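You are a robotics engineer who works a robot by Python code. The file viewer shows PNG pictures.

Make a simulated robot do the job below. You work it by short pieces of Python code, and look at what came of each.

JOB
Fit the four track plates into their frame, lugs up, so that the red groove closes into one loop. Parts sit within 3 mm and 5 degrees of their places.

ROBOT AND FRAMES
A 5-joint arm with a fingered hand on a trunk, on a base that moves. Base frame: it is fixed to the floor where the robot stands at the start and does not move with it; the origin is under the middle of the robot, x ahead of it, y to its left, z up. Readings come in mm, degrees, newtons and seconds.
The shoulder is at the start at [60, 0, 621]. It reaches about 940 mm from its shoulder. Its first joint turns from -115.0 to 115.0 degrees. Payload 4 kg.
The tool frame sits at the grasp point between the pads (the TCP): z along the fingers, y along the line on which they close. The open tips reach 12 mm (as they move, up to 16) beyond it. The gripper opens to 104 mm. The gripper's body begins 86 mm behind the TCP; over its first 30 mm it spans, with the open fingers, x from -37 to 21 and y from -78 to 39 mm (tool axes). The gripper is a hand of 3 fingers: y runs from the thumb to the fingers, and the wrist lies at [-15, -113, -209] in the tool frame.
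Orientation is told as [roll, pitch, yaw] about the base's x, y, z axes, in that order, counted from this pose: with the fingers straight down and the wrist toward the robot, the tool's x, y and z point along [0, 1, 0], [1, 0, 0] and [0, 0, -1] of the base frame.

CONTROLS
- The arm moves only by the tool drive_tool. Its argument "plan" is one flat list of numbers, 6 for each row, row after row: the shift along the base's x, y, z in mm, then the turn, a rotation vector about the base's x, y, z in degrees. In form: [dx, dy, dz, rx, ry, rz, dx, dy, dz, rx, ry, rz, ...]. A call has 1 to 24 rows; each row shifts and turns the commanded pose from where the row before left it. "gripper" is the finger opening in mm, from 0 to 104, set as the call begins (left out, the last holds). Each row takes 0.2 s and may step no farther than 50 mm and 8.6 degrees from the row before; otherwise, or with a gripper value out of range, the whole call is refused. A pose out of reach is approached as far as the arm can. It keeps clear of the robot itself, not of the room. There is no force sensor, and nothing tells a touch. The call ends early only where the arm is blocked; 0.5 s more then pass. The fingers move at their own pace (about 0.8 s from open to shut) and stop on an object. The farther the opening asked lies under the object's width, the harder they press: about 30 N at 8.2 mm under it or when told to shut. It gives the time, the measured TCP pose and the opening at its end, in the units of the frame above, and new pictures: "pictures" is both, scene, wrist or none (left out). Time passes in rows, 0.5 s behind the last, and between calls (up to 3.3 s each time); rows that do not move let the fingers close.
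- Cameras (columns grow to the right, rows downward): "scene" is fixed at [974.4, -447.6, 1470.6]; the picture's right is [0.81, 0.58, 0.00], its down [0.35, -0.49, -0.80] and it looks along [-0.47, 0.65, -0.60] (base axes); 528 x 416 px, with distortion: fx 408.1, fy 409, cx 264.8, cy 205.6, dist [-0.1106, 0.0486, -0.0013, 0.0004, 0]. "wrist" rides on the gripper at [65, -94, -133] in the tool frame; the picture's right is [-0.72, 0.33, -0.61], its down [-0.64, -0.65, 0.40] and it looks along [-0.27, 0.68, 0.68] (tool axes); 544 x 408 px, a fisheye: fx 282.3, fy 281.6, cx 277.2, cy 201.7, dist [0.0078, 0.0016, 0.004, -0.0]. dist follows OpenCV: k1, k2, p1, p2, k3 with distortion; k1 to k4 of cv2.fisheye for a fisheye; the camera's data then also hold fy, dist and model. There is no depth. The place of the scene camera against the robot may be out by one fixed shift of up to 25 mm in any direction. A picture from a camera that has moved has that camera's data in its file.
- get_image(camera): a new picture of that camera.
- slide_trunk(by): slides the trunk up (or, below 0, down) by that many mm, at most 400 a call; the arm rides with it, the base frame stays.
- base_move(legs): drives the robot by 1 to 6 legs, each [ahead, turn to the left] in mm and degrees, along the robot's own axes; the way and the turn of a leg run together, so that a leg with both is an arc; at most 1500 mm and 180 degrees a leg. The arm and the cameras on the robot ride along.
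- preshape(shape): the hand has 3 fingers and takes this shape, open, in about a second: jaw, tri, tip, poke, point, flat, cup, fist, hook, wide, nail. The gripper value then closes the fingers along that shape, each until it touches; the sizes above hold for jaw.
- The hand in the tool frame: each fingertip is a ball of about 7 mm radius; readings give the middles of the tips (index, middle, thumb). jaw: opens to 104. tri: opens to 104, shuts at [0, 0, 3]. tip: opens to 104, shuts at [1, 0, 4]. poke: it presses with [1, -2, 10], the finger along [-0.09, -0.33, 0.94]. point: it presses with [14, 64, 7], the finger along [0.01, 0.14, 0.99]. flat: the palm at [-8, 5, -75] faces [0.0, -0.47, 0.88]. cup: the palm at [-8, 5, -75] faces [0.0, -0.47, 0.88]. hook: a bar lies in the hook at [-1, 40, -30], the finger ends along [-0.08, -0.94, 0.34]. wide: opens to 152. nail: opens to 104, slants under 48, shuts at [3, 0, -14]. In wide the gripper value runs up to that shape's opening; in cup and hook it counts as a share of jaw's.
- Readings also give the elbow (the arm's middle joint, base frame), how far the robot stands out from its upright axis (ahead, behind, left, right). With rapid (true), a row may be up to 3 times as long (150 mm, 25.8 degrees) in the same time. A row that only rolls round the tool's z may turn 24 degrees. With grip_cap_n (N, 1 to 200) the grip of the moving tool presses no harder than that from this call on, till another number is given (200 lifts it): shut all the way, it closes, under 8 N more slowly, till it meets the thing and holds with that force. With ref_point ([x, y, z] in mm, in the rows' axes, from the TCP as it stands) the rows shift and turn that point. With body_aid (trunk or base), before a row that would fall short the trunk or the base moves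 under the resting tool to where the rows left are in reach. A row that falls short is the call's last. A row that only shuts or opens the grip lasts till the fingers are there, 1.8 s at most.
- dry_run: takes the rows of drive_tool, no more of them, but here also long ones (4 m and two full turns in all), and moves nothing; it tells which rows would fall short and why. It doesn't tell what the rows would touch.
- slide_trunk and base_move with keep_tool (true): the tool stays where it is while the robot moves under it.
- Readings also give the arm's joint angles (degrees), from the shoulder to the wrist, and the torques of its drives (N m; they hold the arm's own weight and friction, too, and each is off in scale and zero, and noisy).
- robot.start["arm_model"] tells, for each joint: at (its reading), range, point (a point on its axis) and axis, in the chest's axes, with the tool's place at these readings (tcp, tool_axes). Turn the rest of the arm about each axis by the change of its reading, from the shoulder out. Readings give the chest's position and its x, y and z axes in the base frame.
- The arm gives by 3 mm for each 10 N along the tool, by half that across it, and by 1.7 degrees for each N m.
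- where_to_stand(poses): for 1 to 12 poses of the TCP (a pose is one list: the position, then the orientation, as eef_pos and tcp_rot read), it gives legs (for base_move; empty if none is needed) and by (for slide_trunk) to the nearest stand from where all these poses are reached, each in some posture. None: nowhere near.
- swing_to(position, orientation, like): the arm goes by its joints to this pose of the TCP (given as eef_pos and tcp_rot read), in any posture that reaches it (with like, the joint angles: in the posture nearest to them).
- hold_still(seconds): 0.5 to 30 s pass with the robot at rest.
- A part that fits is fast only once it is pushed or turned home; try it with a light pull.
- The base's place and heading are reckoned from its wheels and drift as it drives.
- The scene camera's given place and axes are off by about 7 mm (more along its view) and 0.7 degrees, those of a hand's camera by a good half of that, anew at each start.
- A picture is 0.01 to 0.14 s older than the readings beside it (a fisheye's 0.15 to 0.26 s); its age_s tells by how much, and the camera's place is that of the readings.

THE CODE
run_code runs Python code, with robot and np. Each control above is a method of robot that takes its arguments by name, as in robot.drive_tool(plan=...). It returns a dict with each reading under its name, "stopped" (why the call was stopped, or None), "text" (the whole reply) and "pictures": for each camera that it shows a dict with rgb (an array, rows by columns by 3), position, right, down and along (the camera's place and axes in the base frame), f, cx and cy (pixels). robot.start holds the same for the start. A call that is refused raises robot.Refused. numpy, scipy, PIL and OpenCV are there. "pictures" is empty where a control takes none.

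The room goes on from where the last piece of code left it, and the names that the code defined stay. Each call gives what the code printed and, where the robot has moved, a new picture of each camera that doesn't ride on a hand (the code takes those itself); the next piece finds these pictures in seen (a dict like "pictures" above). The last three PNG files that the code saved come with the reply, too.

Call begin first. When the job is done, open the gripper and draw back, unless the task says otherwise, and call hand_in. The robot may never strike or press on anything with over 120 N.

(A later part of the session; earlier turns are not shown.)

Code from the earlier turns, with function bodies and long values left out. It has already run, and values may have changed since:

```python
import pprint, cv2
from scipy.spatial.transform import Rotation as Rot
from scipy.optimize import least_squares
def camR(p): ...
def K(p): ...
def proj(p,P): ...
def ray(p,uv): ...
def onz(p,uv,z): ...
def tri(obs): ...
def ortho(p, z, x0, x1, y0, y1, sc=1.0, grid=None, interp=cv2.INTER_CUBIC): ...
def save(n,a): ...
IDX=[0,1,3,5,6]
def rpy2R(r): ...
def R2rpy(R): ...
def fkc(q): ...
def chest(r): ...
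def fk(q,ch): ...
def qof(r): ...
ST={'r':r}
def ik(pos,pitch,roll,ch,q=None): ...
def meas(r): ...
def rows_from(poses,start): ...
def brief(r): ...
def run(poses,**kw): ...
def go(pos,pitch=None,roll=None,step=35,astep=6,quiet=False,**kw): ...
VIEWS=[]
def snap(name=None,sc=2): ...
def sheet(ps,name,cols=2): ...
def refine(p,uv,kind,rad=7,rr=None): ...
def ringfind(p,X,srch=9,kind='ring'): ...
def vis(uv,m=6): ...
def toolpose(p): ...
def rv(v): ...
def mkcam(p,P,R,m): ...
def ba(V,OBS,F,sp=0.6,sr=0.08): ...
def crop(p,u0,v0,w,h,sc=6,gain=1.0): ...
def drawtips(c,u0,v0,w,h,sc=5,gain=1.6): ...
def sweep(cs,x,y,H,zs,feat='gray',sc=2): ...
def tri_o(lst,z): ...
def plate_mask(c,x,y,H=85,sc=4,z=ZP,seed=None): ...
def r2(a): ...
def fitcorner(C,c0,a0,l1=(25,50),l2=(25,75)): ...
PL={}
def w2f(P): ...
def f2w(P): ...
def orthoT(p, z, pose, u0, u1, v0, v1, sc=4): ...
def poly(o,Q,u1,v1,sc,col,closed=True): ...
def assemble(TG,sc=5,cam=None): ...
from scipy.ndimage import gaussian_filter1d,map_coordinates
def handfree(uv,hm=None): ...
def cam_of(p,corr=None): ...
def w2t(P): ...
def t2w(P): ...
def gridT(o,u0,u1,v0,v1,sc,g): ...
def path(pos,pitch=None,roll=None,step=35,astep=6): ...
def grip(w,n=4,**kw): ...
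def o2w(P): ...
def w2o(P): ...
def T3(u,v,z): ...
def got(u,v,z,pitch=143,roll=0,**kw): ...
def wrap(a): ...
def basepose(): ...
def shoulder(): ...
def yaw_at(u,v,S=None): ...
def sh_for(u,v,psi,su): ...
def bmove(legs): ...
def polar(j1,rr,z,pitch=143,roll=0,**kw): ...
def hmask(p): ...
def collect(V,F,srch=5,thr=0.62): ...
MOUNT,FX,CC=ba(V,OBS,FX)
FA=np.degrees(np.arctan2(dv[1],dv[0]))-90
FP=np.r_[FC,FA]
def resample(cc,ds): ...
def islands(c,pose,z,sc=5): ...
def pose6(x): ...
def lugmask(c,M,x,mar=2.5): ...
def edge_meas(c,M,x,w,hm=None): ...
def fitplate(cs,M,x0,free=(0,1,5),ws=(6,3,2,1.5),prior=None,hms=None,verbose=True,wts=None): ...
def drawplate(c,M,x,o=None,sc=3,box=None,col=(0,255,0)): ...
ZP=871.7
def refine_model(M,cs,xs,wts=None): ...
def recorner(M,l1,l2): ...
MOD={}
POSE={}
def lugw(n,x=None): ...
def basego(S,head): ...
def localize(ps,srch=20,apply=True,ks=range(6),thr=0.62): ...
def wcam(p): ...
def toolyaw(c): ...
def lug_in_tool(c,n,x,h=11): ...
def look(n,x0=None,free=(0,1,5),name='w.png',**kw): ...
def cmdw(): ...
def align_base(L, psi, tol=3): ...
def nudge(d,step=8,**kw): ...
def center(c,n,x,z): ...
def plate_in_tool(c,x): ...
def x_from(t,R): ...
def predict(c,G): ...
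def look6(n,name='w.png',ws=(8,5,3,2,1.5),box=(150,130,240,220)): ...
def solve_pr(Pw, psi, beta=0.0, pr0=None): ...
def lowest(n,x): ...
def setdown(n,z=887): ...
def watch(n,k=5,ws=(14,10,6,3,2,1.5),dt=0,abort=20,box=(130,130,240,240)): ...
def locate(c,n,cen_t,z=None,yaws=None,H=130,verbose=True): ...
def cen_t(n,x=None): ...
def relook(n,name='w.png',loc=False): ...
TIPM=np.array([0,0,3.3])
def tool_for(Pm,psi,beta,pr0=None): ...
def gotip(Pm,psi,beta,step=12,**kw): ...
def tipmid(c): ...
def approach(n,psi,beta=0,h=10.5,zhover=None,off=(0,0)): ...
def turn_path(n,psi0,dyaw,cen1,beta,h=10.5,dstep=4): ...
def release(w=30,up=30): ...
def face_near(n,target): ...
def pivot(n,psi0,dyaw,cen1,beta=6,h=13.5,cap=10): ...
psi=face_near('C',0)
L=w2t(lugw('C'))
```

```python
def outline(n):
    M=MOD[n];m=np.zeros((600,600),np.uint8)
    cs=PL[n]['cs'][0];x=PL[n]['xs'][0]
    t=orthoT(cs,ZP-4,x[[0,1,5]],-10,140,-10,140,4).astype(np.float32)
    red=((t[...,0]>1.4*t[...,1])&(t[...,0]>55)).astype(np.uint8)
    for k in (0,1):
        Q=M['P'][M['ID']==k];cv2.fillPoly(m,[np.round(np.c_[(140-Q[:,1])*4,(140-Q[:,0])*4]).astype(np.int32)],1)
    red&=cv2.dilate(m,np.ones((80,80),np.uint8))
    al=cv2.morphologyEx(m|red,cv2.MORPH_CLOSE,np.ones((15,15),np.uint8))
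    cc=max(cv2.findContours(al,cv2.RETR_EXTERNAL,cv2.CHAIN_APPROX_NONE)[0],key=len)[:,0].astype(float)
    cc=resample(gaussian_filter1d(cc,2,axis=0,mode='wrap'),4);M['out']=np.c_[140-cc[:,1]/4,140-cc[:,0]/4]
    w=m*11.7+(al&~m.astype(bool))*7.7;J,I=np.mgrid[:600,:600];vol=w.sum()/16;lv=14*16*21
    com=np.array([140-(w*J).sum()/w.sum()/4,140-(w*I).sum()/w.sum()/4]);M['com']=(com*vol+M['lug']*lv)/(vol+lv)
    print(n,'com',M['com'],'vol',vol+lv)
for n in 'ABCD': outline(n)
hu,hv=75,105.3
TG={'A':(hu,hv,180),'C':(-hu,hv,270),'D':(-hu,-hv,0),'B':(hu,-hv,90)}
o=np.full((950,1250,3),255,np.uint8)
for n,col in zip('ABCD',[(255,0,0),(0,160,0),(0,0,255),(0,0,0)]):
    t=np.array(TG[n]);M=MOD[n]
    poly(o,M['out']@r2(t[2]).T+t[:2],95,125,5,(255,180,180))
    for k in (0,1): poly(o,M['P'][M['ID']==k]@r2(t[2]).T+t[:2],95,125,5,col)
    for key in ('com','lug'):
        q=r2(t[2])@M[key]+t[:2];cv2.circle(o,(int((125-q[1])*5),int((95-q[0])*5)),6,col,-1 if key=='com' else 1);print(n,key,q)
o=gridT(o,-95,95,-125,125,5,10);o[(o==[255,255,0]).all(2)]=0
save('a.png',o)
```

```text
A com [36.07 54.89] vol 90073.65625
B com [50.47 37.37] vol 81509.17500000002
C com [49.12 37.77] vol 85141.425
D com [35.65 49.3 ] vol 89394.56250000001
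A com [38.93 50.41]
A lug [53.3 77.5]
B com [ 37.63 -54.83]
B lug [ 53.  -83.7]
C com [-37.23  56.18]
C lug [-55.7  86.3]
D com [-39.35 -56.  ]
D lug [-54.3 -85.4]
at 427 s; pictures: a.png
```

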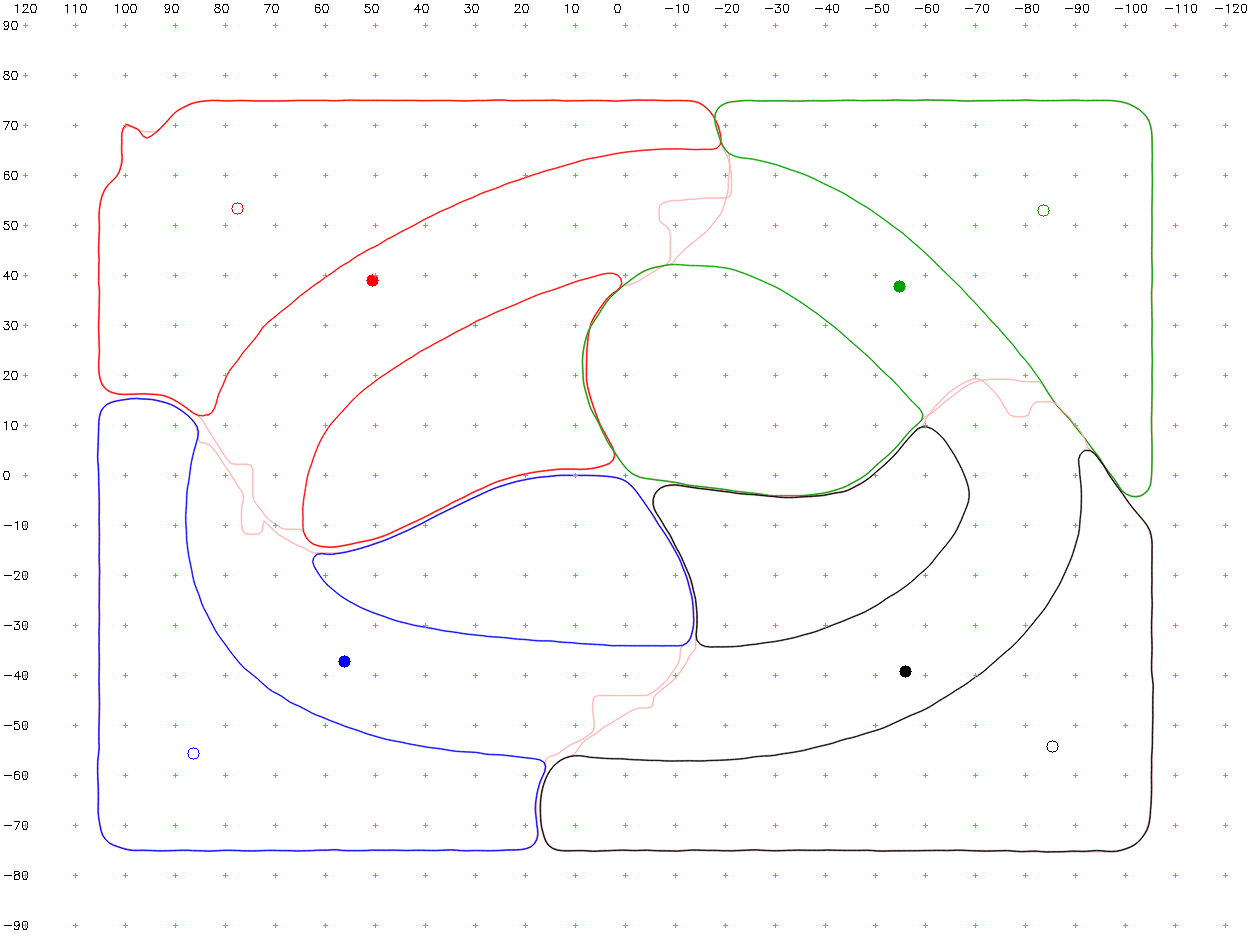

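```python
def pl2w(n,q,x=None):
    t,R=pose6(POSE[n] if x is None else x);return t+R@np.r_[q[0],q[1],0 if len(q)<3 else q[2]]
GB={'C':dict(c=(60.1,31.5),a=96,w=63)}   # grip centre (plate coords), closing direction rel. e1, width
def body_approach(n,zlow=873.0,extra=22,align=True):
    g=GB[n];L=w2t(pl2w(n,g['c']));psi=wrap(POSE[n][5]-FA+g['a']);print('grip at',L,'psi',psi)
    grip(g['w']+extra,4)
    if align: align_base(L,psi,tol=8)
    ST['pr']=(143,0);got(L[0],L[1],950,quiet=True);c,x=relook(n,None,loc=True)
    psi=wrap(x[5]-FA+g['a']);l=pl2w(n,g['c'])
    gotip(np.r_[l[:2],910],psi,0,quiet=True)
    c,x=look(n,x,name=None);assert np.linalg.norm(pl2w(n,g['c'],x)-l)<4
    d=pl2w(n,g['c'],x)-tipmid(c);d[2]=885-cmdw()[2];nudge(d,quiet=True)
    c,x=look(n,x,name=None);d=pl2w(n,g['c'],x)-tipmid(c);d[2]=zlow-c['P'][2];print('corr',d);assert np.linalg.norm(d[:2])<4
    nudge(d,step=4);c,x=look(n,x);POSE[n]=x;ST['G']=plate_in_tool(c,x);print(c['r']['fingertips'])
    return c,x
r=robot.preshape(shape='tri');ST['r']=r
c,x=body_approach('C',zlow=874)
```

```text
grip at [561.96  -5.57] psi -7.095697184769165
drive -44.834371227664334 r 478.506446636171
base [[-44.8, 0.0]] -> [ 85.16 -23.5   91.29] stop None
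yaw now -6.8173383461300086 want -7.095697184769165
loc [ 1.88  0.77 -1.01] shift at marks [ 0.34 -1.8 ] marks [4, 5] res [[0.0, 0.0], [-0.0, -0.0]]
fit [503.27 217.6  871.7    0.     0.   274.33] n [417] bias [0.12] medres 0.18
 plate yaw 257.2 centre [578.01  -1.51] lug [559.67  36.61] tool yaw -6.6
fit [502.98 216.83 871.7    0.     0.   274.36] n [370] bias [0.06] medres 0.23
 TCP(table) [561.38  -5.15 912.27] tool yaw -6.62 plate yaw 257.20 lug in tool [40.59 -6.72 29.61]
fit [502.54 216.94 871.7    0.     0.   274.48] n [324] bias [0.3] medres 0.22
 TCP(table) [562.38  -5.73 885.  ] tool yaw -6.71 plate yaw 257.32 lug in tool [41.27 -8.41  2.32]
corr [ -0.37  -0.96 -11.  ]
t 435.7 pos [534.1, 167.9, 873.2] rot [-0.1, 0.4, 11.4] w 83.4 q [ 98.3   8.  125.7   9.6  -0.2] tq [ -0.14 -10.15  -6.45  -0.74   0.07] stop None
fit [503.16 216.95 871.7    0.     0.   274.42] n [299] bias [0.15] medres 0.28
 TCP(table) [561.39  -6.61 873.32] tool yaw -6.77 plate yaw 257.25 lug in tool [42.12 -7.05 -9.38]
[[8.6, 49.9, 4.1], [-9.3, 49.9, 3.3], [-0.1, -49.4, 3.1]]
at 436 s; pictures: scene, w.png
```

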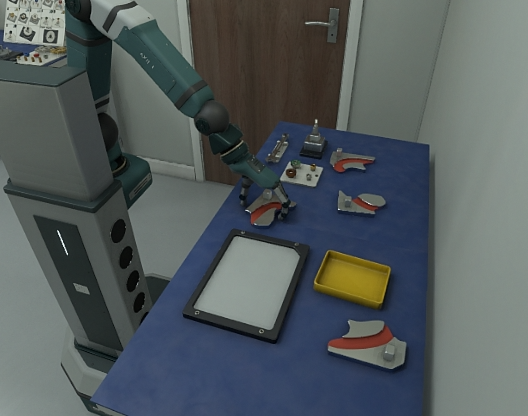

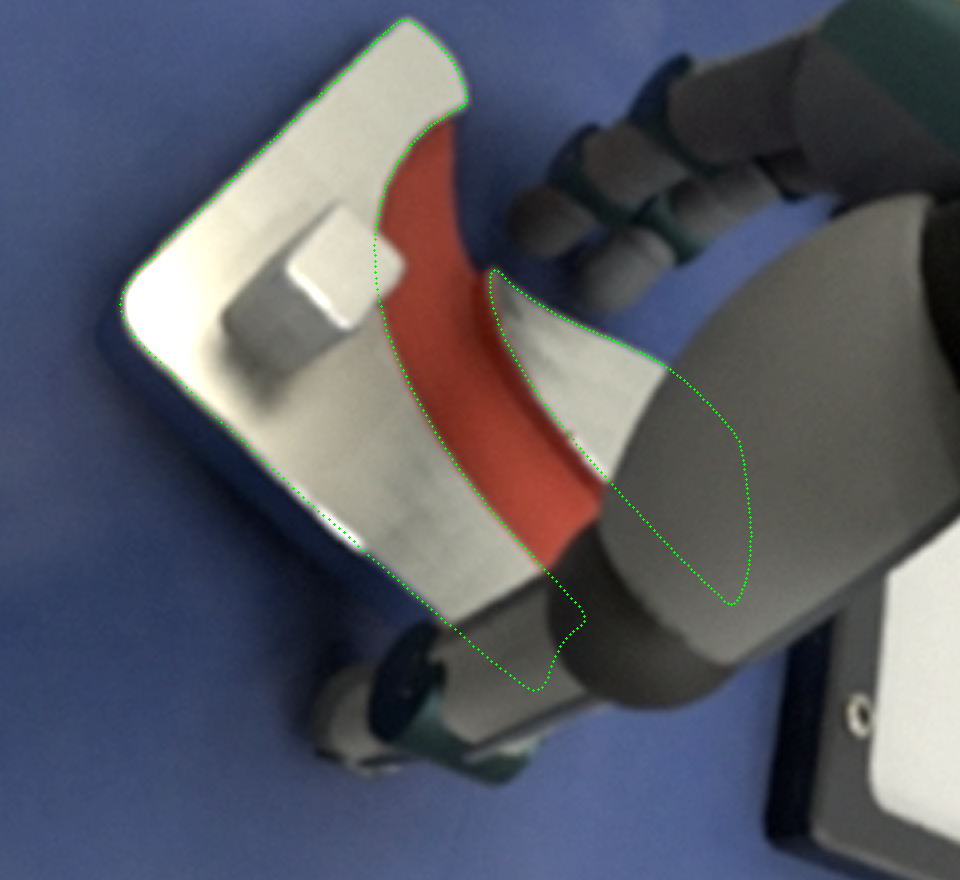

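```python
palm=np.zeros((408,544),np.uint8)
cv2.fillPoly(palm,[np.array([(335,150),(360,132),(544,165),(544,408),(470,408),(455,340),(395,274),(332,314),(305,318),(285,305),(283,278),(298,258),(305,235),(335,200)])],1)
def hmask(p):
    m=palm.copy();ft=np.array(p['r']['fingertips']);c0=mkcam(p,np.zeros(3),np.eye(3),MOUNT);uv=proj(c0,ft)
    I=lambda a:tuple(np.round(a).astype(int).tolist())
    cv2.line(m,I(uv[2]),(305,288),1,34);cv2.circle(m,I(uv[2]*0.7+np.array([305,288])*0.3+[0,2]),22,1,-1)
    for k in (0,1):
        mid=uv[k]*0.55+np.array([350,165+20*k])*0.45+[-5,-7]
        cv2.line(m,I(uv[k]),I(mid),1,27);cv2.line(m,I(mid),(350,165+20*k),1,30)
    return m
r=grip(70,3);r=grip(0,5,grip_cap_n=12);c,x=watch('C',2,box=(150,140,240,240))
for dz in (5,7):
    nudge([0,0,dz],step=3,quiet=True);c,x=watch('C',2,box=(150,140,240,240))
im=c['rgb'].copy();im[hmask(c)>0,2]=200;save('m.png',cv2.resize(im,None,fx=2,fy=2))
```

```text
t 439.3 yaw -102.5 rel -5.7 tilt(about y,x) [ 0.8 -0.6] lug [41.1 -6.9 -8. ] w 56.4 tips [ 8.9 33.   3.9] [-7.8 38.2  3.9] [ -0.1 -37.6   3. ] low 857.2
 t 439.8 yaw -102.5 rel -5.8 tilt(about y,x) [ 0.8 -0.7] lug [41.1 -6.8 -7.9] w 56.4 tips [ 8.9 33.   3.9] [-7.8 38.2  3.9] [ -0.1 -37.6   3. ] low 857.1
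 t 441.2 yaw -102.9 rel -6.1 tilt(about y,x) [-4.2 -0.6] lug [42.  -5.8 -3.1] w 56.4 tips [ 8.9 33.   3.9] [-7.8 38.2  3.9] [ -0.1 -37.6   3. ] low 856.8
 t 441.7 yaw -102.9 rel -6.1 tilt(about y,x) [-4.2 -0.7] lug [42.1 -5.8 -3.1] w 56.4 tips [ 8.9 33.   3.9] [-7.8 38.2  3.9] [ -0.1 -37.6   3. ] low 856.8
 t 443.1 yaw -102.8 rel -6.1 tilt(about y,x) [-4.3 -0.6] lug [42.1 -5.8 -2.9] w 56.6 tips [ 9.4 32.7  4.1] [-9.1 37.8  4.2] [ -0.1 -37.6   3. ] low 864.0
 t 443.6 yaw -102.4 rel -5.7 tilt(about y,x) [-3.6 -0.9] lug [42.1 -6.4 -3.4] w 56.7 tips [ 9.7 33.1  3.3] [-9.1 37.8  4.2] [ -0.1 -37.6   3. ] low 864.6
at 444 s; pictures: scene, w.png, m.png
```

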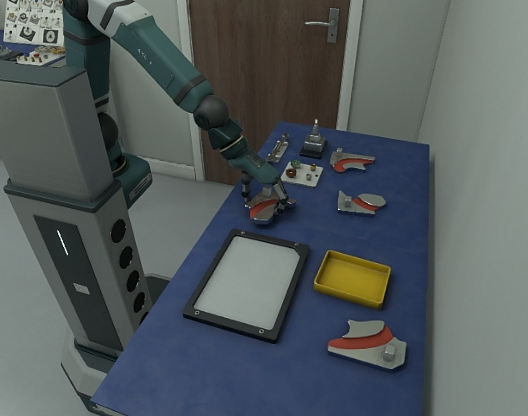

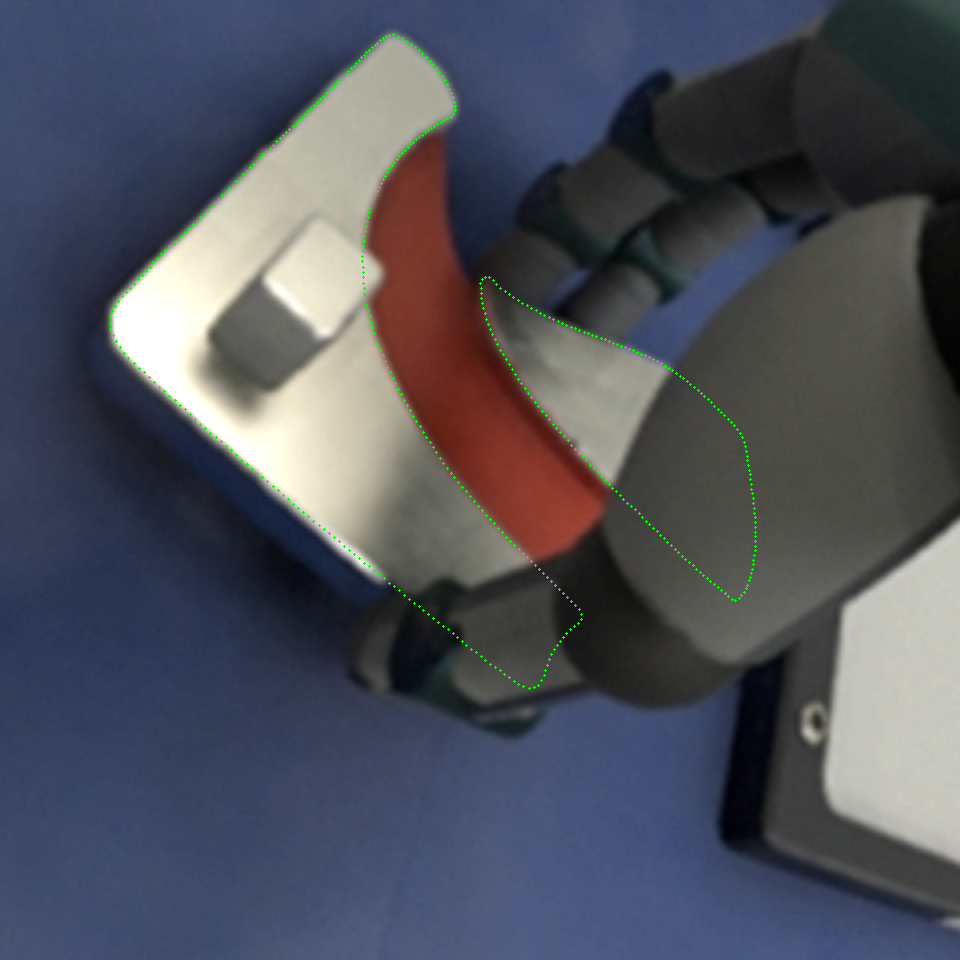

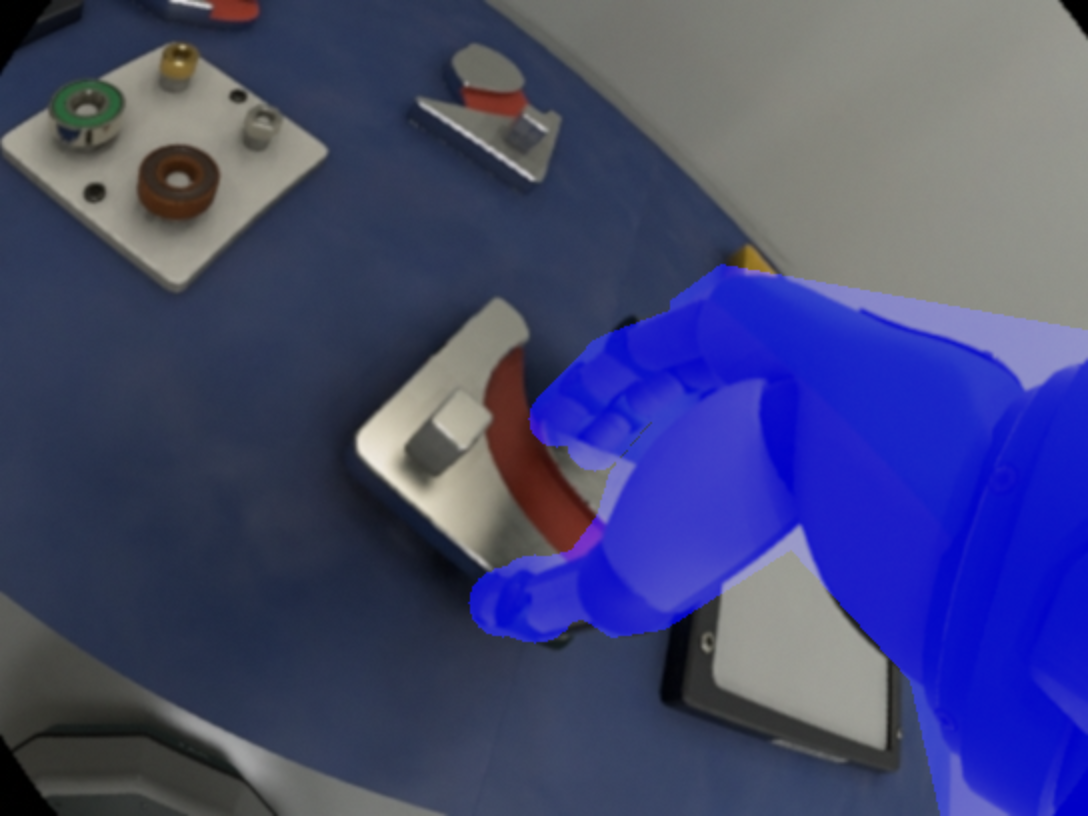

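```python
ZF=868.3; ZS=ZF+11.7   # pocket floor, top of a seated plate
def target_x(n,du=0,dv=0,dz=0,dyaw=0,tilt=(0,0),ref=None):
    t=np.array(TG[n],float);ref=MOD[n]['com'] if ref is None else np.array(ref,float)
    q=np.r_[f2w(r2(t[2])@ref+t[:2]+[du,dv]),ZS+dz];R=rv(np.r_[r2(FA)@np.array(tilt,float),0])@rv([0,0,FA+t[2]+dyaw])
    return x_from(q-R@np.r_[ref,0],R)
def hold_solution(n,xt,with_base=False,wy=3.,ref=None):
    t,R=pose6(xt);G=ST['G'];ch0=chest(ST['r']);A=rv([0,0,ST['corr'][2]]);q0=qof(ST['r'])
    ref=np.r_[MOD[n]['com'] if ref is None else ref,0];Pt=t+R@ref;g=G[0]+G[1]@ref
    def f(y):
        ch=(ch0[0]+ch0[1][:,0]*(y[5] if with_base else 0),ch0[1]);p,Rt,_=fk(y[:5],ch);p=o2w(p);Rt=A@Rt
        e=Rot.from_matrix(Rt@G[1]@R.T).as_rotvec(degrees=True)
        return np.r_[(p+Rt@g-Pt)*3,e[0],e[1],e[2]*wy,y[5]*1e-4]
    so=least_squares(f,np.r_[q0,0.],x_scale=[1,1,1,1,1,10]);y=so.x
    ch=(ch0[0]+ch0[1][:,0]*(y[5] if with_base else 0),ch0[1]);p,Rt,_=fk(y[:5],ch)
    return dict(q=y[:5],d=y[5],P=p,pr=(y[1:4].sum(),y[4]),err=so.fun[3:6]/[1,1,wy])
def hold_to(n,xt,step=8,quiet=False,**kw):
    so=hold_solution(n,xt,**kw);ST['pr']=so['pr']
    if not quiet: print('pr',np.round(so['pr'],1),'orient err',so['err'])
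    return go(so['P'],*so['pr'],step=step,astep=3,quiet=True)
def report(n,x):
    t=np.array(TG[n],float);M=MOD[n];q=pl2w(n,M['com'],x);d=w2f(q)-(r2(t[2])@M['com']+t[:2])
    lo,hi=lowest(n,x)
    print(' %s: du %.2f dv %.2f dz %.2f dyaw %.2f tilt(u,v) %s  bottom %.1f..%.1f'%(n,d[0],d[1],q[2]-ZS,wrap(x[5]-FA-t[2]),(x[3:5]@r2(FA)).round(1),lo,hi))
    return np.r_[d,q[2]-ZS,wrap(x[5]-FA-t[2])]
nudge([0,0,24],step=6,quiet=True);c,x=watch('C',2,box=(150,140,240,240))
so=hold_solution('C',target_x('C',26,-10,20),True);print(so)
bmove([[so['d'],0]])
c,x=watch('C',1,box=(150,140,240,240));report('C',x)
```

```text
t 445.2 yaw -102.5 rel -5.8 tilt(about y,x) [-3.9 -1.1] lug [42.1 -6.1 -2.6] w 56.7 tips [ 9.7 33.1  3.3] [-9.1 37.8  4.2] [ -0.1 -37.6   3. ] low 888.1
 t 445.7 yaw -102.5 rel -5.8 tilt(about y,x) [-4.  -1.1] lug [42.1 -6.1 -2.6] w 56.7 tips [ 9.6 32.4  3.5] [-9.1 37.8  4.2] [ -0.1 -37.6   3. ] low 888.0
{'q': array([ 80.3 ,   9.83, 117.13,  17.33,   6.64]), 'd': np.float64(-334.31367613472), 'P': array([615.02,  11.16, 905.43]), 'pr': (np.float64(144.28455976994806), np.float64(6.64009136993768)), 'err': array([-0., -0., -0.])}
base [[-334.3, 0.0]] -> [  95.11 -349.9    91.68] stop None
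 t 448.6 yaw -102.9 rel -6.5 tilt(about y,x) [-4.9 -5.1] lug [41.9 -3.4  1.7] w 56.1 tips [ 9.6 32.4  3.5] [-9.1 37.8  4.2] [  0.6 -37.4   2.8] low 881.8
 C: du 12.34 dv -161.75 dz 20.50 dyaw -12.94 tilt(u,v) [-5.5 -4.5]  bottom 881.8..896.6
at 449 s; pictures: scene, w.png
```

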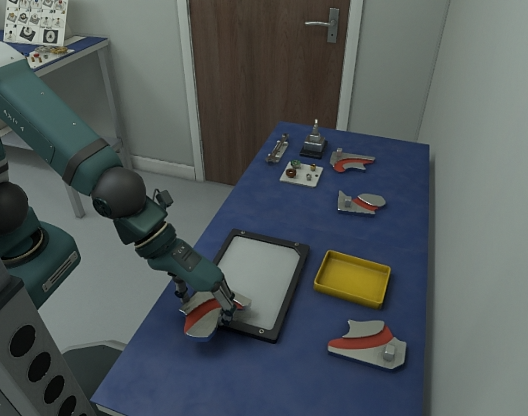

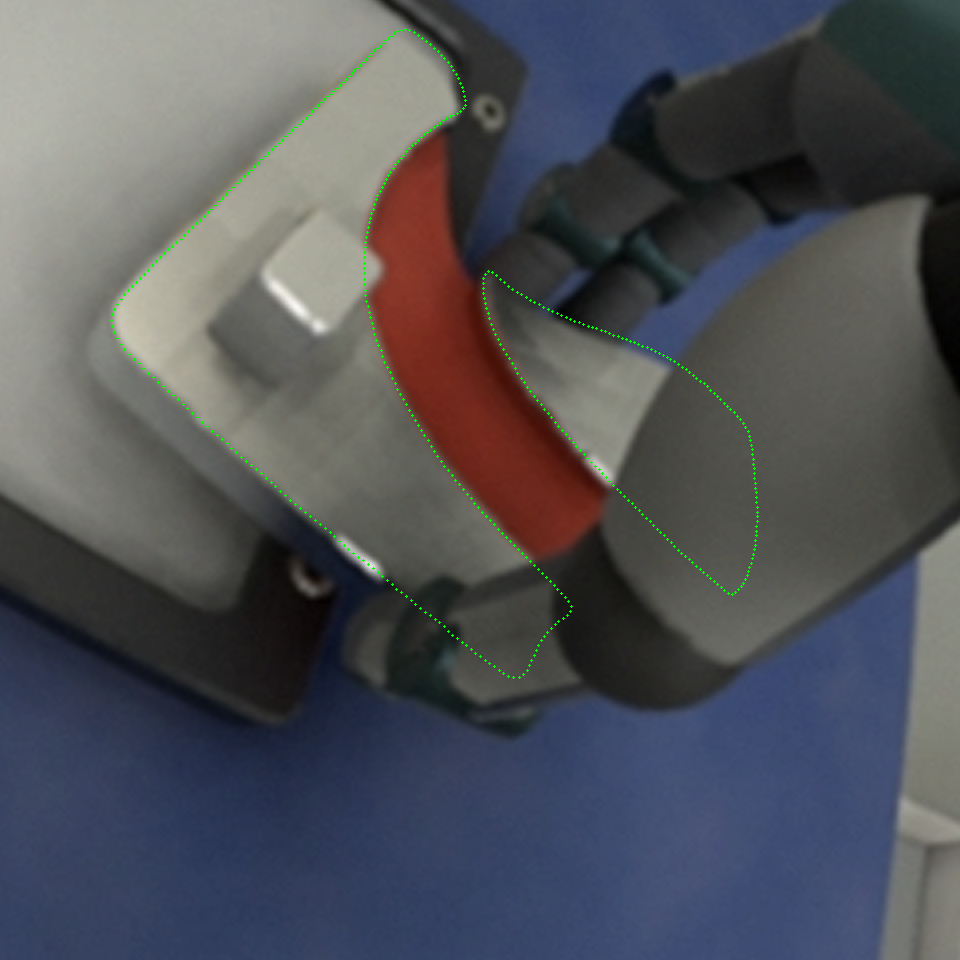

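```python
for n in 'ABCD':
    M=MOD[n];cs=PL[n]['cs'][0];x_=PL[n]['xs'][0];t,R=pose6(x_)
    uv=proj(cs,np.c_[M['P']+M['N']*3.5,np.zeros(len(M['P']))]@R.T+t)
    col=np.array([map_coordinates(cs['rgb'][...,k].astype(float),[uv[:,1],uv[:,0]],order=1) for k in range(3)]).T
    g=(col[:,0]>1.4*col[:,1]);from scipy.ndimage import binary_erosion
    M['groove']=binary_erosion(g,iterations=2);print(n,M['groove'].sum(),len(g))
def gm(n): 
    M=dict(MOD[n]);M['use']=M['groove'];return M
pG=VIEWS[-2];cG=wcam(pG)
xG=fitplate([cG],MOD['C'],predict(cG,ST['G']),free=range(6),prior=[5]*6);ST['G']=plate_in_tool(cG,xG);G_C=ST['G']
x=fitplate([c],gm('C'),predict(c,ST['G']),free=(0,1,5),ws=(3,2,1.5));print(predict(c,ST['G']))
localize([VIEWS[-1]])
hold_to('C',target_x('C',26,-10,24),step=20)
p=snap();localize([p]);c=wcam(p);x0=predict(c,ST['G']);x=fitplate([c],gm('C'),x0,free=(0,1,5),ws=(3,2,1.5));print(x0);report('C',x)
save('w.png',drawplate(c,MOD['C'],x,sc=2,box=(0,0,544,408)))
```

```text
A 206 525
B 125 465
C 178 512
D 210 539
fit [504.96 216.69 899.45  -3.68  -1.87 -85.34] n [257] bias [0.32] medres 0.12
fit [609.22 -89.73 898.84  -3.66  -1.9  -85.14] n [100] bias [0.34] medres 0.15
[608.86 -89.56 898.84  -3.66  -1.9  -85.04]
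loc [ 4.32 -7.12 -1.14] shift at marks [ 2.33 -9.43] marks [0, 1, 2] res [[0.1, -0.1], [1.0, 0.5], [-0.5, -0.2]]
pr [144.3   6.6] orient err [-0.01 -0.01 -0.  ]
loc [ 3.87 -7.61 -1.08] shift at marks [-0.43  0.15] marks [0, 1, 2, 3] res [[-0.3, 0.1], [0.4, -0.2], [-0.1, -0.2], [0.1, 0.2]]
fit [570.22  49.38 903.2   -0.15   0.08 -72.29] n [99] bias [0.29] medres 0.19
[570.31  50.32 903.2   -0.15   0.08 -72.7 ]
 C: du 25.46 dv -9.74 dz 23.22 dyaw 0.55 tilt(u,v) [-0.1  0.1]  bottom 891.3..891.7
at 452 s; pictures: scene, w.png
```

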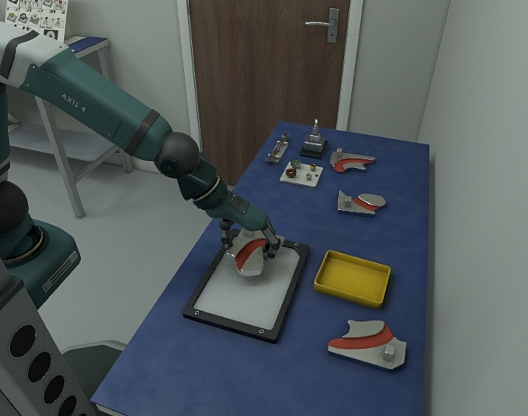

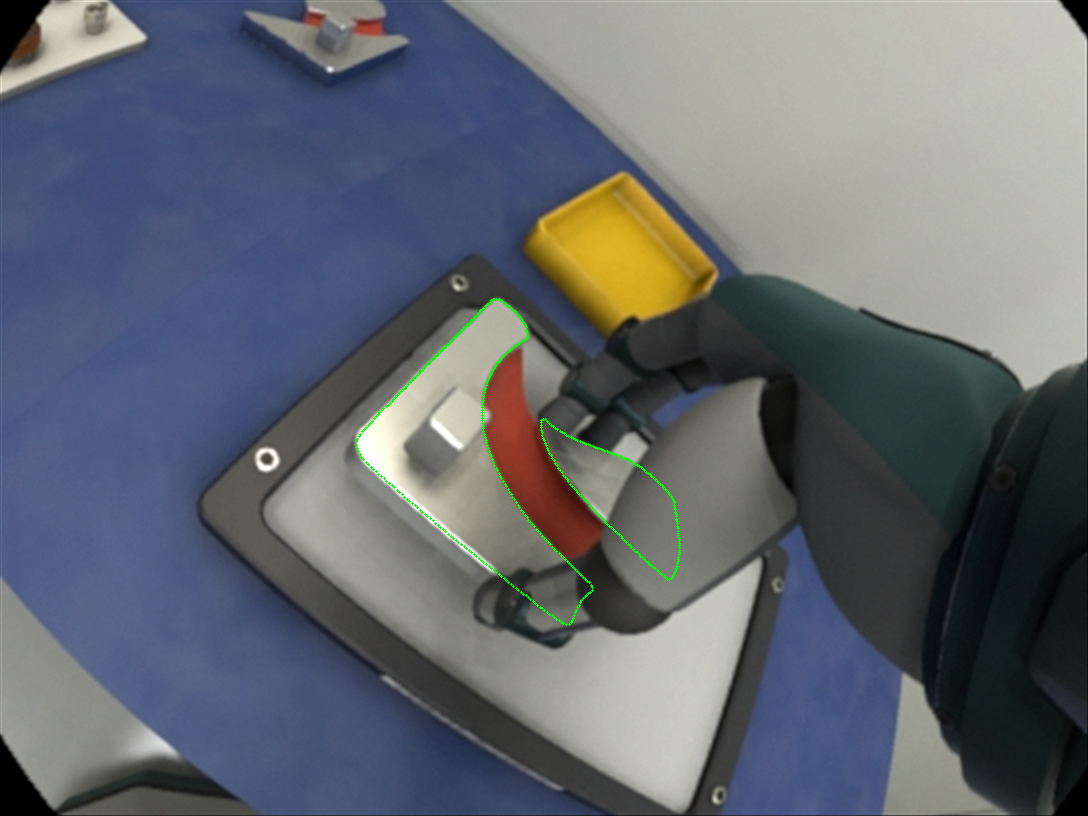

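```python
hold_to('C',target_x('C',26,-10,8),step=6)
r=hold_to('C',target_x('C',26,-10,1.0),step=2);brief(r)
r=grip(69,4);brief(r)
nudge([0,0,30],step=6,quiet=True)
def fine(n,c,x0=None,free=(0,1,5),ws=(6,3,2,1.5),verbose=False):
    return fitplate([c],gm(n),POSE[n] if x0 is None else x0,free=free,ws=ws,verbose=verbose)
POSE['C']=target_x('C',26,-10,0)
ST['pr']=(143,0);got(640,-230,960,quiet=True)
p=snap();localize([p]);c=wcam(p);x=fine('C',c,verbose=True);report('C',x);POSE['C']=x
save('w.png',drawplate(c,MOD['C'],x,sc=2,box=(0,0,544,408)))
```

```text
pr [144.3   6.6] orient err [-0.02 -0.01 -0.  ]
pr [144.3   6.6] orient err [-0.02 -0.01 -0.  ]
t 453.6 pos [613.6, 20.6, 887.5] rot [3.8, 1.6, 24.2] w 56.8 q [ 80.5  11.5 118.2  14.8   6.5] tq [  0.24 -12.52  -7.79  -0.98   0.09] stop None
t 455.2 pos [613.1, 22.9, 886.4] rot [3.8, 1.6, 24.2] w 70.0 q [ 80.4  11.5 118.1  14.7   6.6] tq [  0.04 -11.63  -7.02  -0.67   0.05] stop None
loc [ 3.44 -8.49 -1.04] shift at marks [-0.5  -0.42] marks [0, 3] res [[-0.2, -0.1], [0.1, 0.0]]
fit [569.78  49.43 880.     0.     0.   -73.67] n [178] bias [0.33] medres 0.17
 C: du 23.87 dv -10.47 dz 0.00 dyaw -0.83 tilt(u,v) [0. 0.]  bottom 868.3..868.3
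at 458 s; pictures: scene, w.png
```

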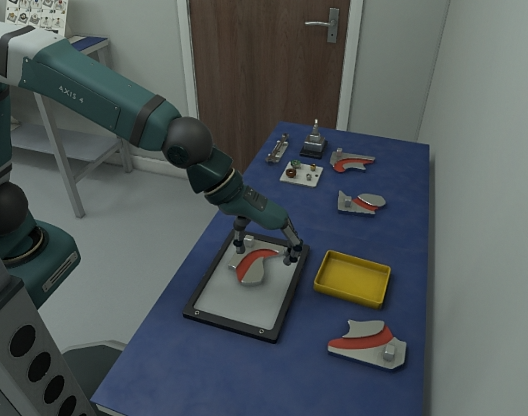

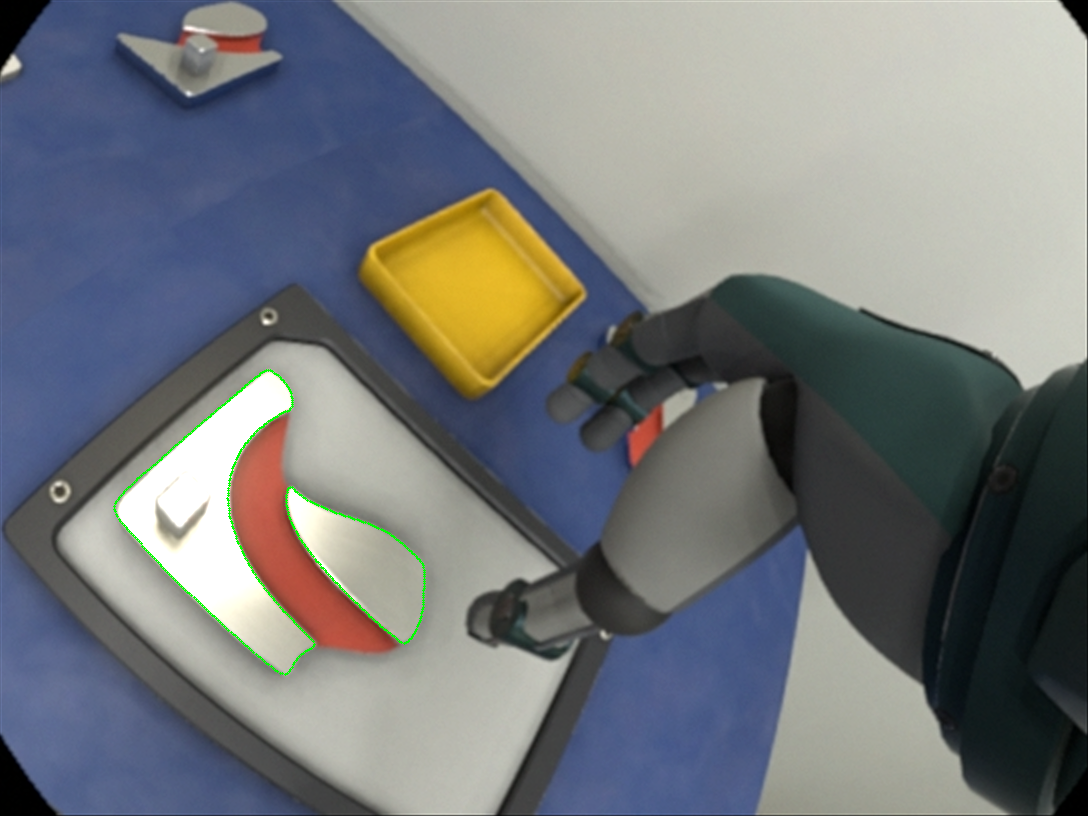

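```python
def viewloc():
    p=snap();corr=localize([p],apply=False);return cam_of(p,corr)
def pnp(p,verbose=True):
    # full 6-DOF camera pose from the frame's screws (+ holes), with the arm reading as a prior
    c0=wcam(p);obs=[]
    for k in range(6):
        X=FX[k];uv=proj(c0,X);d=X-c0['position']
        if handfree(uv+np.array([[5,0],[-5,0],[0,5],[0,-5]]),hmask(p)).all() and -d[2]/np.linalg.norm(d)>0.5:
            u,sc=ringfind(c0,X,5,'ring' if k<4 else 'dark')
            if sc>0.62: obs.append((k,u))
    def cam(y): return mkcam(p,c0['P']+y[:3],rv(y[3:])@c0['R'],MOUNT)
    so=least_squares(lambda y:np.r_[np.concatenate([(proj(cam(y),FX[k])[0]-u)/0.2 for k,u in obs]) if obs else [],y[:2]/0.8,y[2]/0.5,y[3:5]/0.07,y[5]/0.12],np.zeros(6))
    if verbose: print(' pnp',[k for k,u in obs],so.x,'res',so.fun[:2*len(obs)]*0.2)
    return cam(so.x)
r=robot.preshape(shape='tip');ST['r']=r;grip(32,4)
cs=[pnp(p)]
got(560,-215,945,quiet=True);cs.append(pnp(snap()))
got(600,-330,960,quiet=True);cs.append(pnp(snap()))
x=fitplate(cs,gm('C'),POSE['C'],free=range(6));report('C',x)
x=fitplate(cs,gm('C'),POSE['C'],free=(0,1,2,5));report('C',x)
sheet(cs,'w.png',3)
```

```text
pnp [0, 3] [-0.07 -0.15  0.29  0.01  0.    0.  ] res [ 0.08 -0.06 -0.06  0.05]
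 pnp [0, 2, 3] [ 0.75 -0.41 -0.67  0.02 -0.02 -0.02] res [ 0.19  0.05 -0.12 -0.15 -0.07  0.1 ]
 pnp [0, 1, 2] [-0.44 -0.11 -0.47  0.01  0.02 -0.09] res [-0.08 -0.05  0.07  0.35 -0.05 -0.24]
fit [570.45  49.88 879.58  -0.24   0.38 -74.06] n [178, 162, 178] bias [ 0.06  0.45 -0.07] medres 0.15
 C: du 24.30 dv -10.49 dz -0.60 dyaw -1.22 tilt(u,v) [-0.1  0.4]  bottom 867.2..868.1
fit [570.37  49.72 879.42   0.     0.   -73.96] n [178, 162, 178] bias [ 0.07  0.48 -0.03] medres 0.17
 C: du 24.27 dv -10.56 dz -0.58 dyaw -1.12 tilt(u,v) [0. 0.]  bottom 867.7..867.7
at 465 s; pictures: scene, w.png
```

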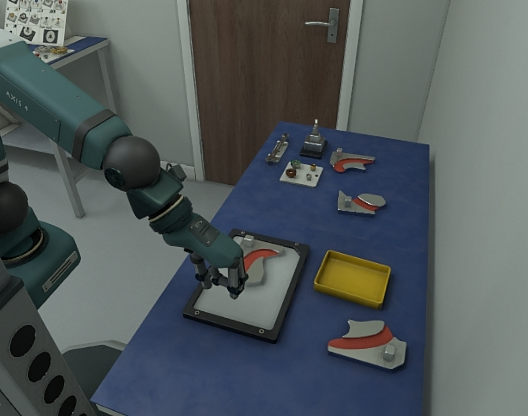

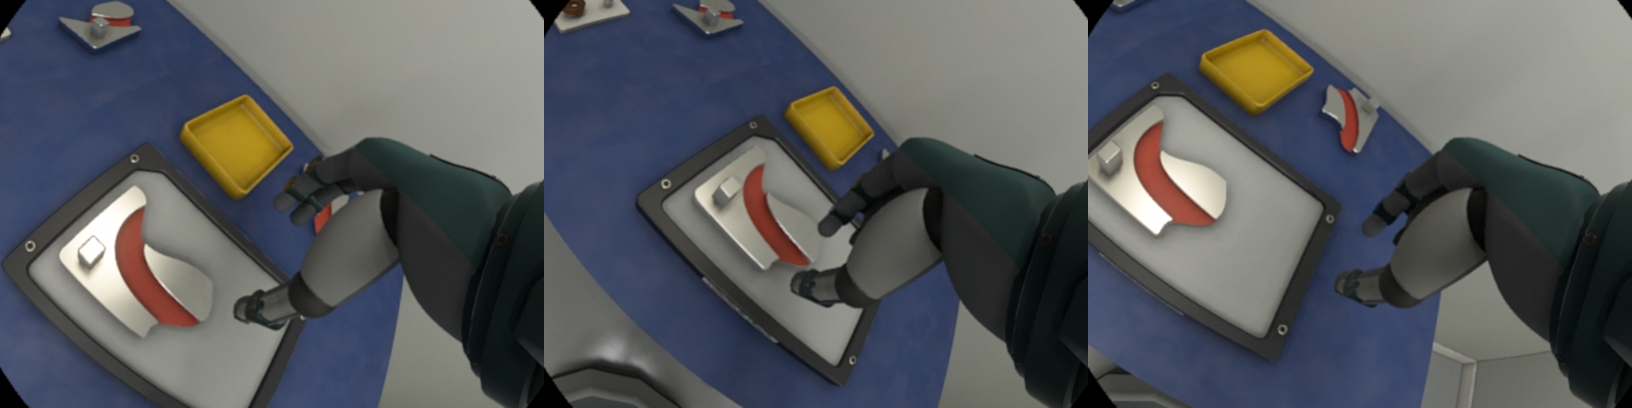

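```python
ZS=879.7;ZF=868.0
POSE['C']=x
def flook(n,free=(0,1,5),name='w.png',x0=None,ws=(6,3,2,1.5),v=False):
    c=pnp(snap(),v);x=fine(n,c,x0,free,ws);e=report(n,x)
    print('   tips-lug',np.r_[w2t(tipmid(c)-lugw(n,x)),tipmid(c)[2]-lugw(n,x)[2]],'tool yaw %.1f'%(toolyaw(c)-FA),'w',c['r']['grip_width'],'tq',np.array(c['r']['joint torques'])[IDX])
    if name: save(name,drawplate(c,MOD[n],x,sc=3,box=(80,110,340,290)))
    return c,x
def lugpoint(n,h,x=None): return pl2w(n,np.r_[MOD[n]['lug'],h],x)
def fapproach(n,psi,beta=0,h=12,free=(0,1,5)):
    l=lugpoint(n,h)
    gotip(l+[0,0,45],psi,beta,step=25,quiet=True);gotip(l+[0,0,24],psi,beta,quiet=True)
    c,x=flook(n,free,None);l2=lugpoint(n,h,x);assert np.linalg.norm(l2-l)<4,'plate moved'
    d=l-tipmid(c);d[2]=-24;nudge(d,quiet=True)
    return flook(n,free)
def slide(n,du,dv,dz=0,dpsi=0,step=3):
    # move the pinch point, keeping (or changing) the closing line's yaw
    ST['pm']=ST['pm']+np.r_[t2w([du,dv]),dz];ST['psi']+=dpsi
    P,pr,R,q,ok=tool_for(ST['pm'],ST['psi'],ST['beta'],ST['pr']);assert ok
    ST['pr']=pr;return go(w2o(P),*pr,step=step,astep=2,quiet=True)
def pinch(n,psi,beta=0,cap=10):
    ST['psi']=psi;ST['beta']=beta;ST['pm']=cmdw()+rv([0,0,ST['corr'][2]])@ST['cmd'][1]@TIPM
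    grip(22,2);return grip(0,5,grip_cap_n=cap)
c,x=fapproach('C',-1)
pinch('C',-1);c,x=flook('C')
slide('C',-16,6);c,x=flook('C',x0=target_x('C',8.3,-4.5))
```

```text
C: du 25.14 dv -10.04 dz -0.28 dyaw -3.55 tilt(u,v) [0. 0.]  bottom 867.7..867.7
   tips-lug [-1.72 -1.63 36.39] tool yaw -0.9 w 30.3 tq [  0.06 -10.83  -7.2   -0.69   0.05]
 C: du 20.22 dv -4.73 dz -0.28 dyaw 1.04 tilt(u,v) [0. 0.]  bottom 867.7..867.7
   tips-lug [ 5.81 -4.72 12.02] tool yaw -1.0 w 30.3 tq [  0.04 -11.17  -6.9   -0.7    0.05]
 C: du 22.66 dv -19.99 dz -0.28 dyaw 28.99 tilt(u,v) [0. 0.]  bottom 867.7..867.7
   tips-lug [15.19 22.9  11.64] tool yaw -0.9 w 12.4 tq [  0.18 -11.58  -7.57  -0.9    0.05]
 C: du 6.75 dv 1.34 dz 0.00 dyaw 4.70 tilt(u,v) [0. 0.]  bottom 868.0..868.0
   tips-lug [ 5.13 -2.41 12.88] tool yaw -0.7 w 12.2 tq [  0.02 -11.13  -7.5   -0.85   0.09]
at 477 s; pictures: scene, w.png
```

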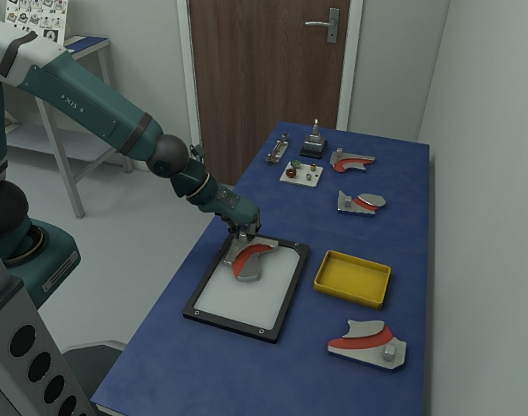

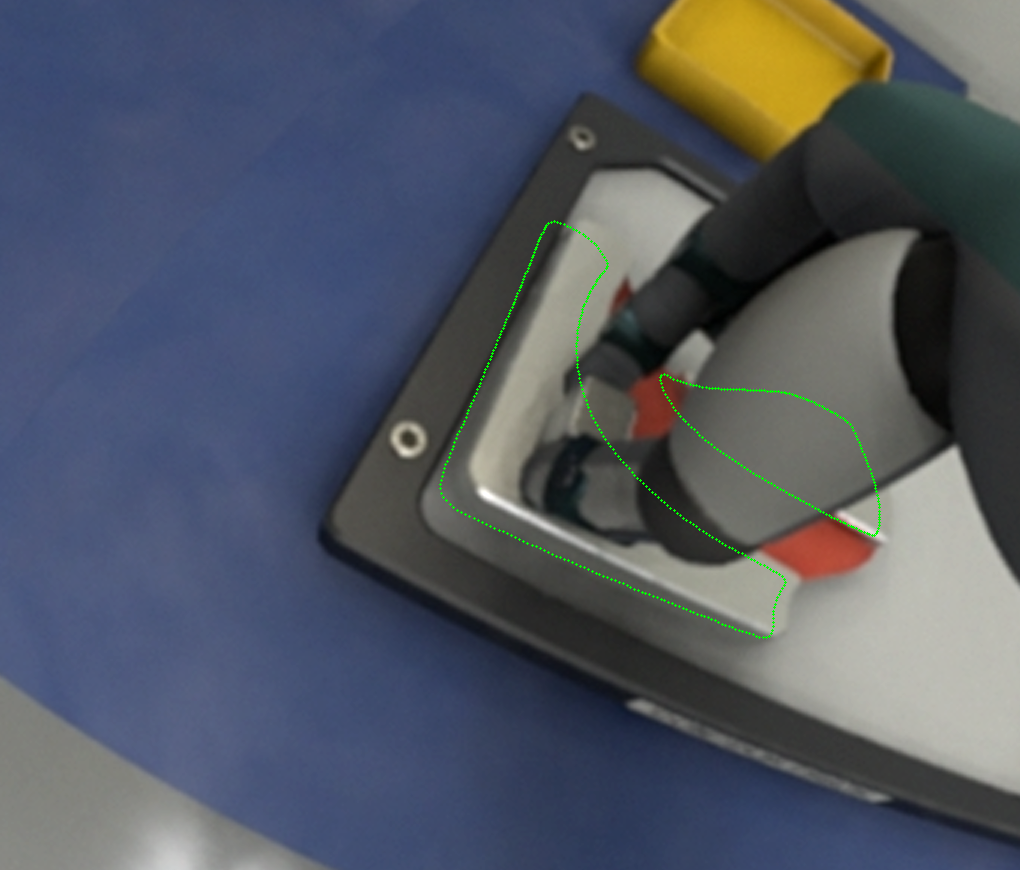

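```python
slide('C',-9.8,6,step=2);r=grip(0,2);brief(r)
p=snap();save('w0.png',crop(p,150,150,240,200,4,1.3))
release(30,30)
ST['pr']=(143,0);got(640,-230,960,quiet=True)
c=pnp(snap());x=fine('C',c,target_x('C'));report('C',x);POSE['C']=x
b=(-95,95,-125,125);o=orthoT(c,ZS,FP,*b,5);t=np.array(TG['C'])
for k in (0,1): poly(o,MOD['C']['P'][MOD['C']['ID']==k]@r2(t[2]).T+t[:2],95,125,5,(0,255,0))
save('o.png',o)
```

```text
t 478.7 pos [562.4, 58.0, 896.0] rot [14.2, 0.0, 17.3] w 12.3 q [ 74.6   6.  126.    8.6  22.7] tq [ -1.32 -10.74  -7.22  -0.72   0.12] stop None
 pnp [0, 3] [ 0.43 -0.14  0.02 -0.    0.   -0.08] res [ 0.07  0.07 -0.04 -0.05]
 C: du 0.22 dv 0.19 dz 0.00 dyaw -0.31 tilt(u,v) [0. 0.]  bottom 868.0..868.0
at 485 s; pictures: scene, w0.png, o.png
```

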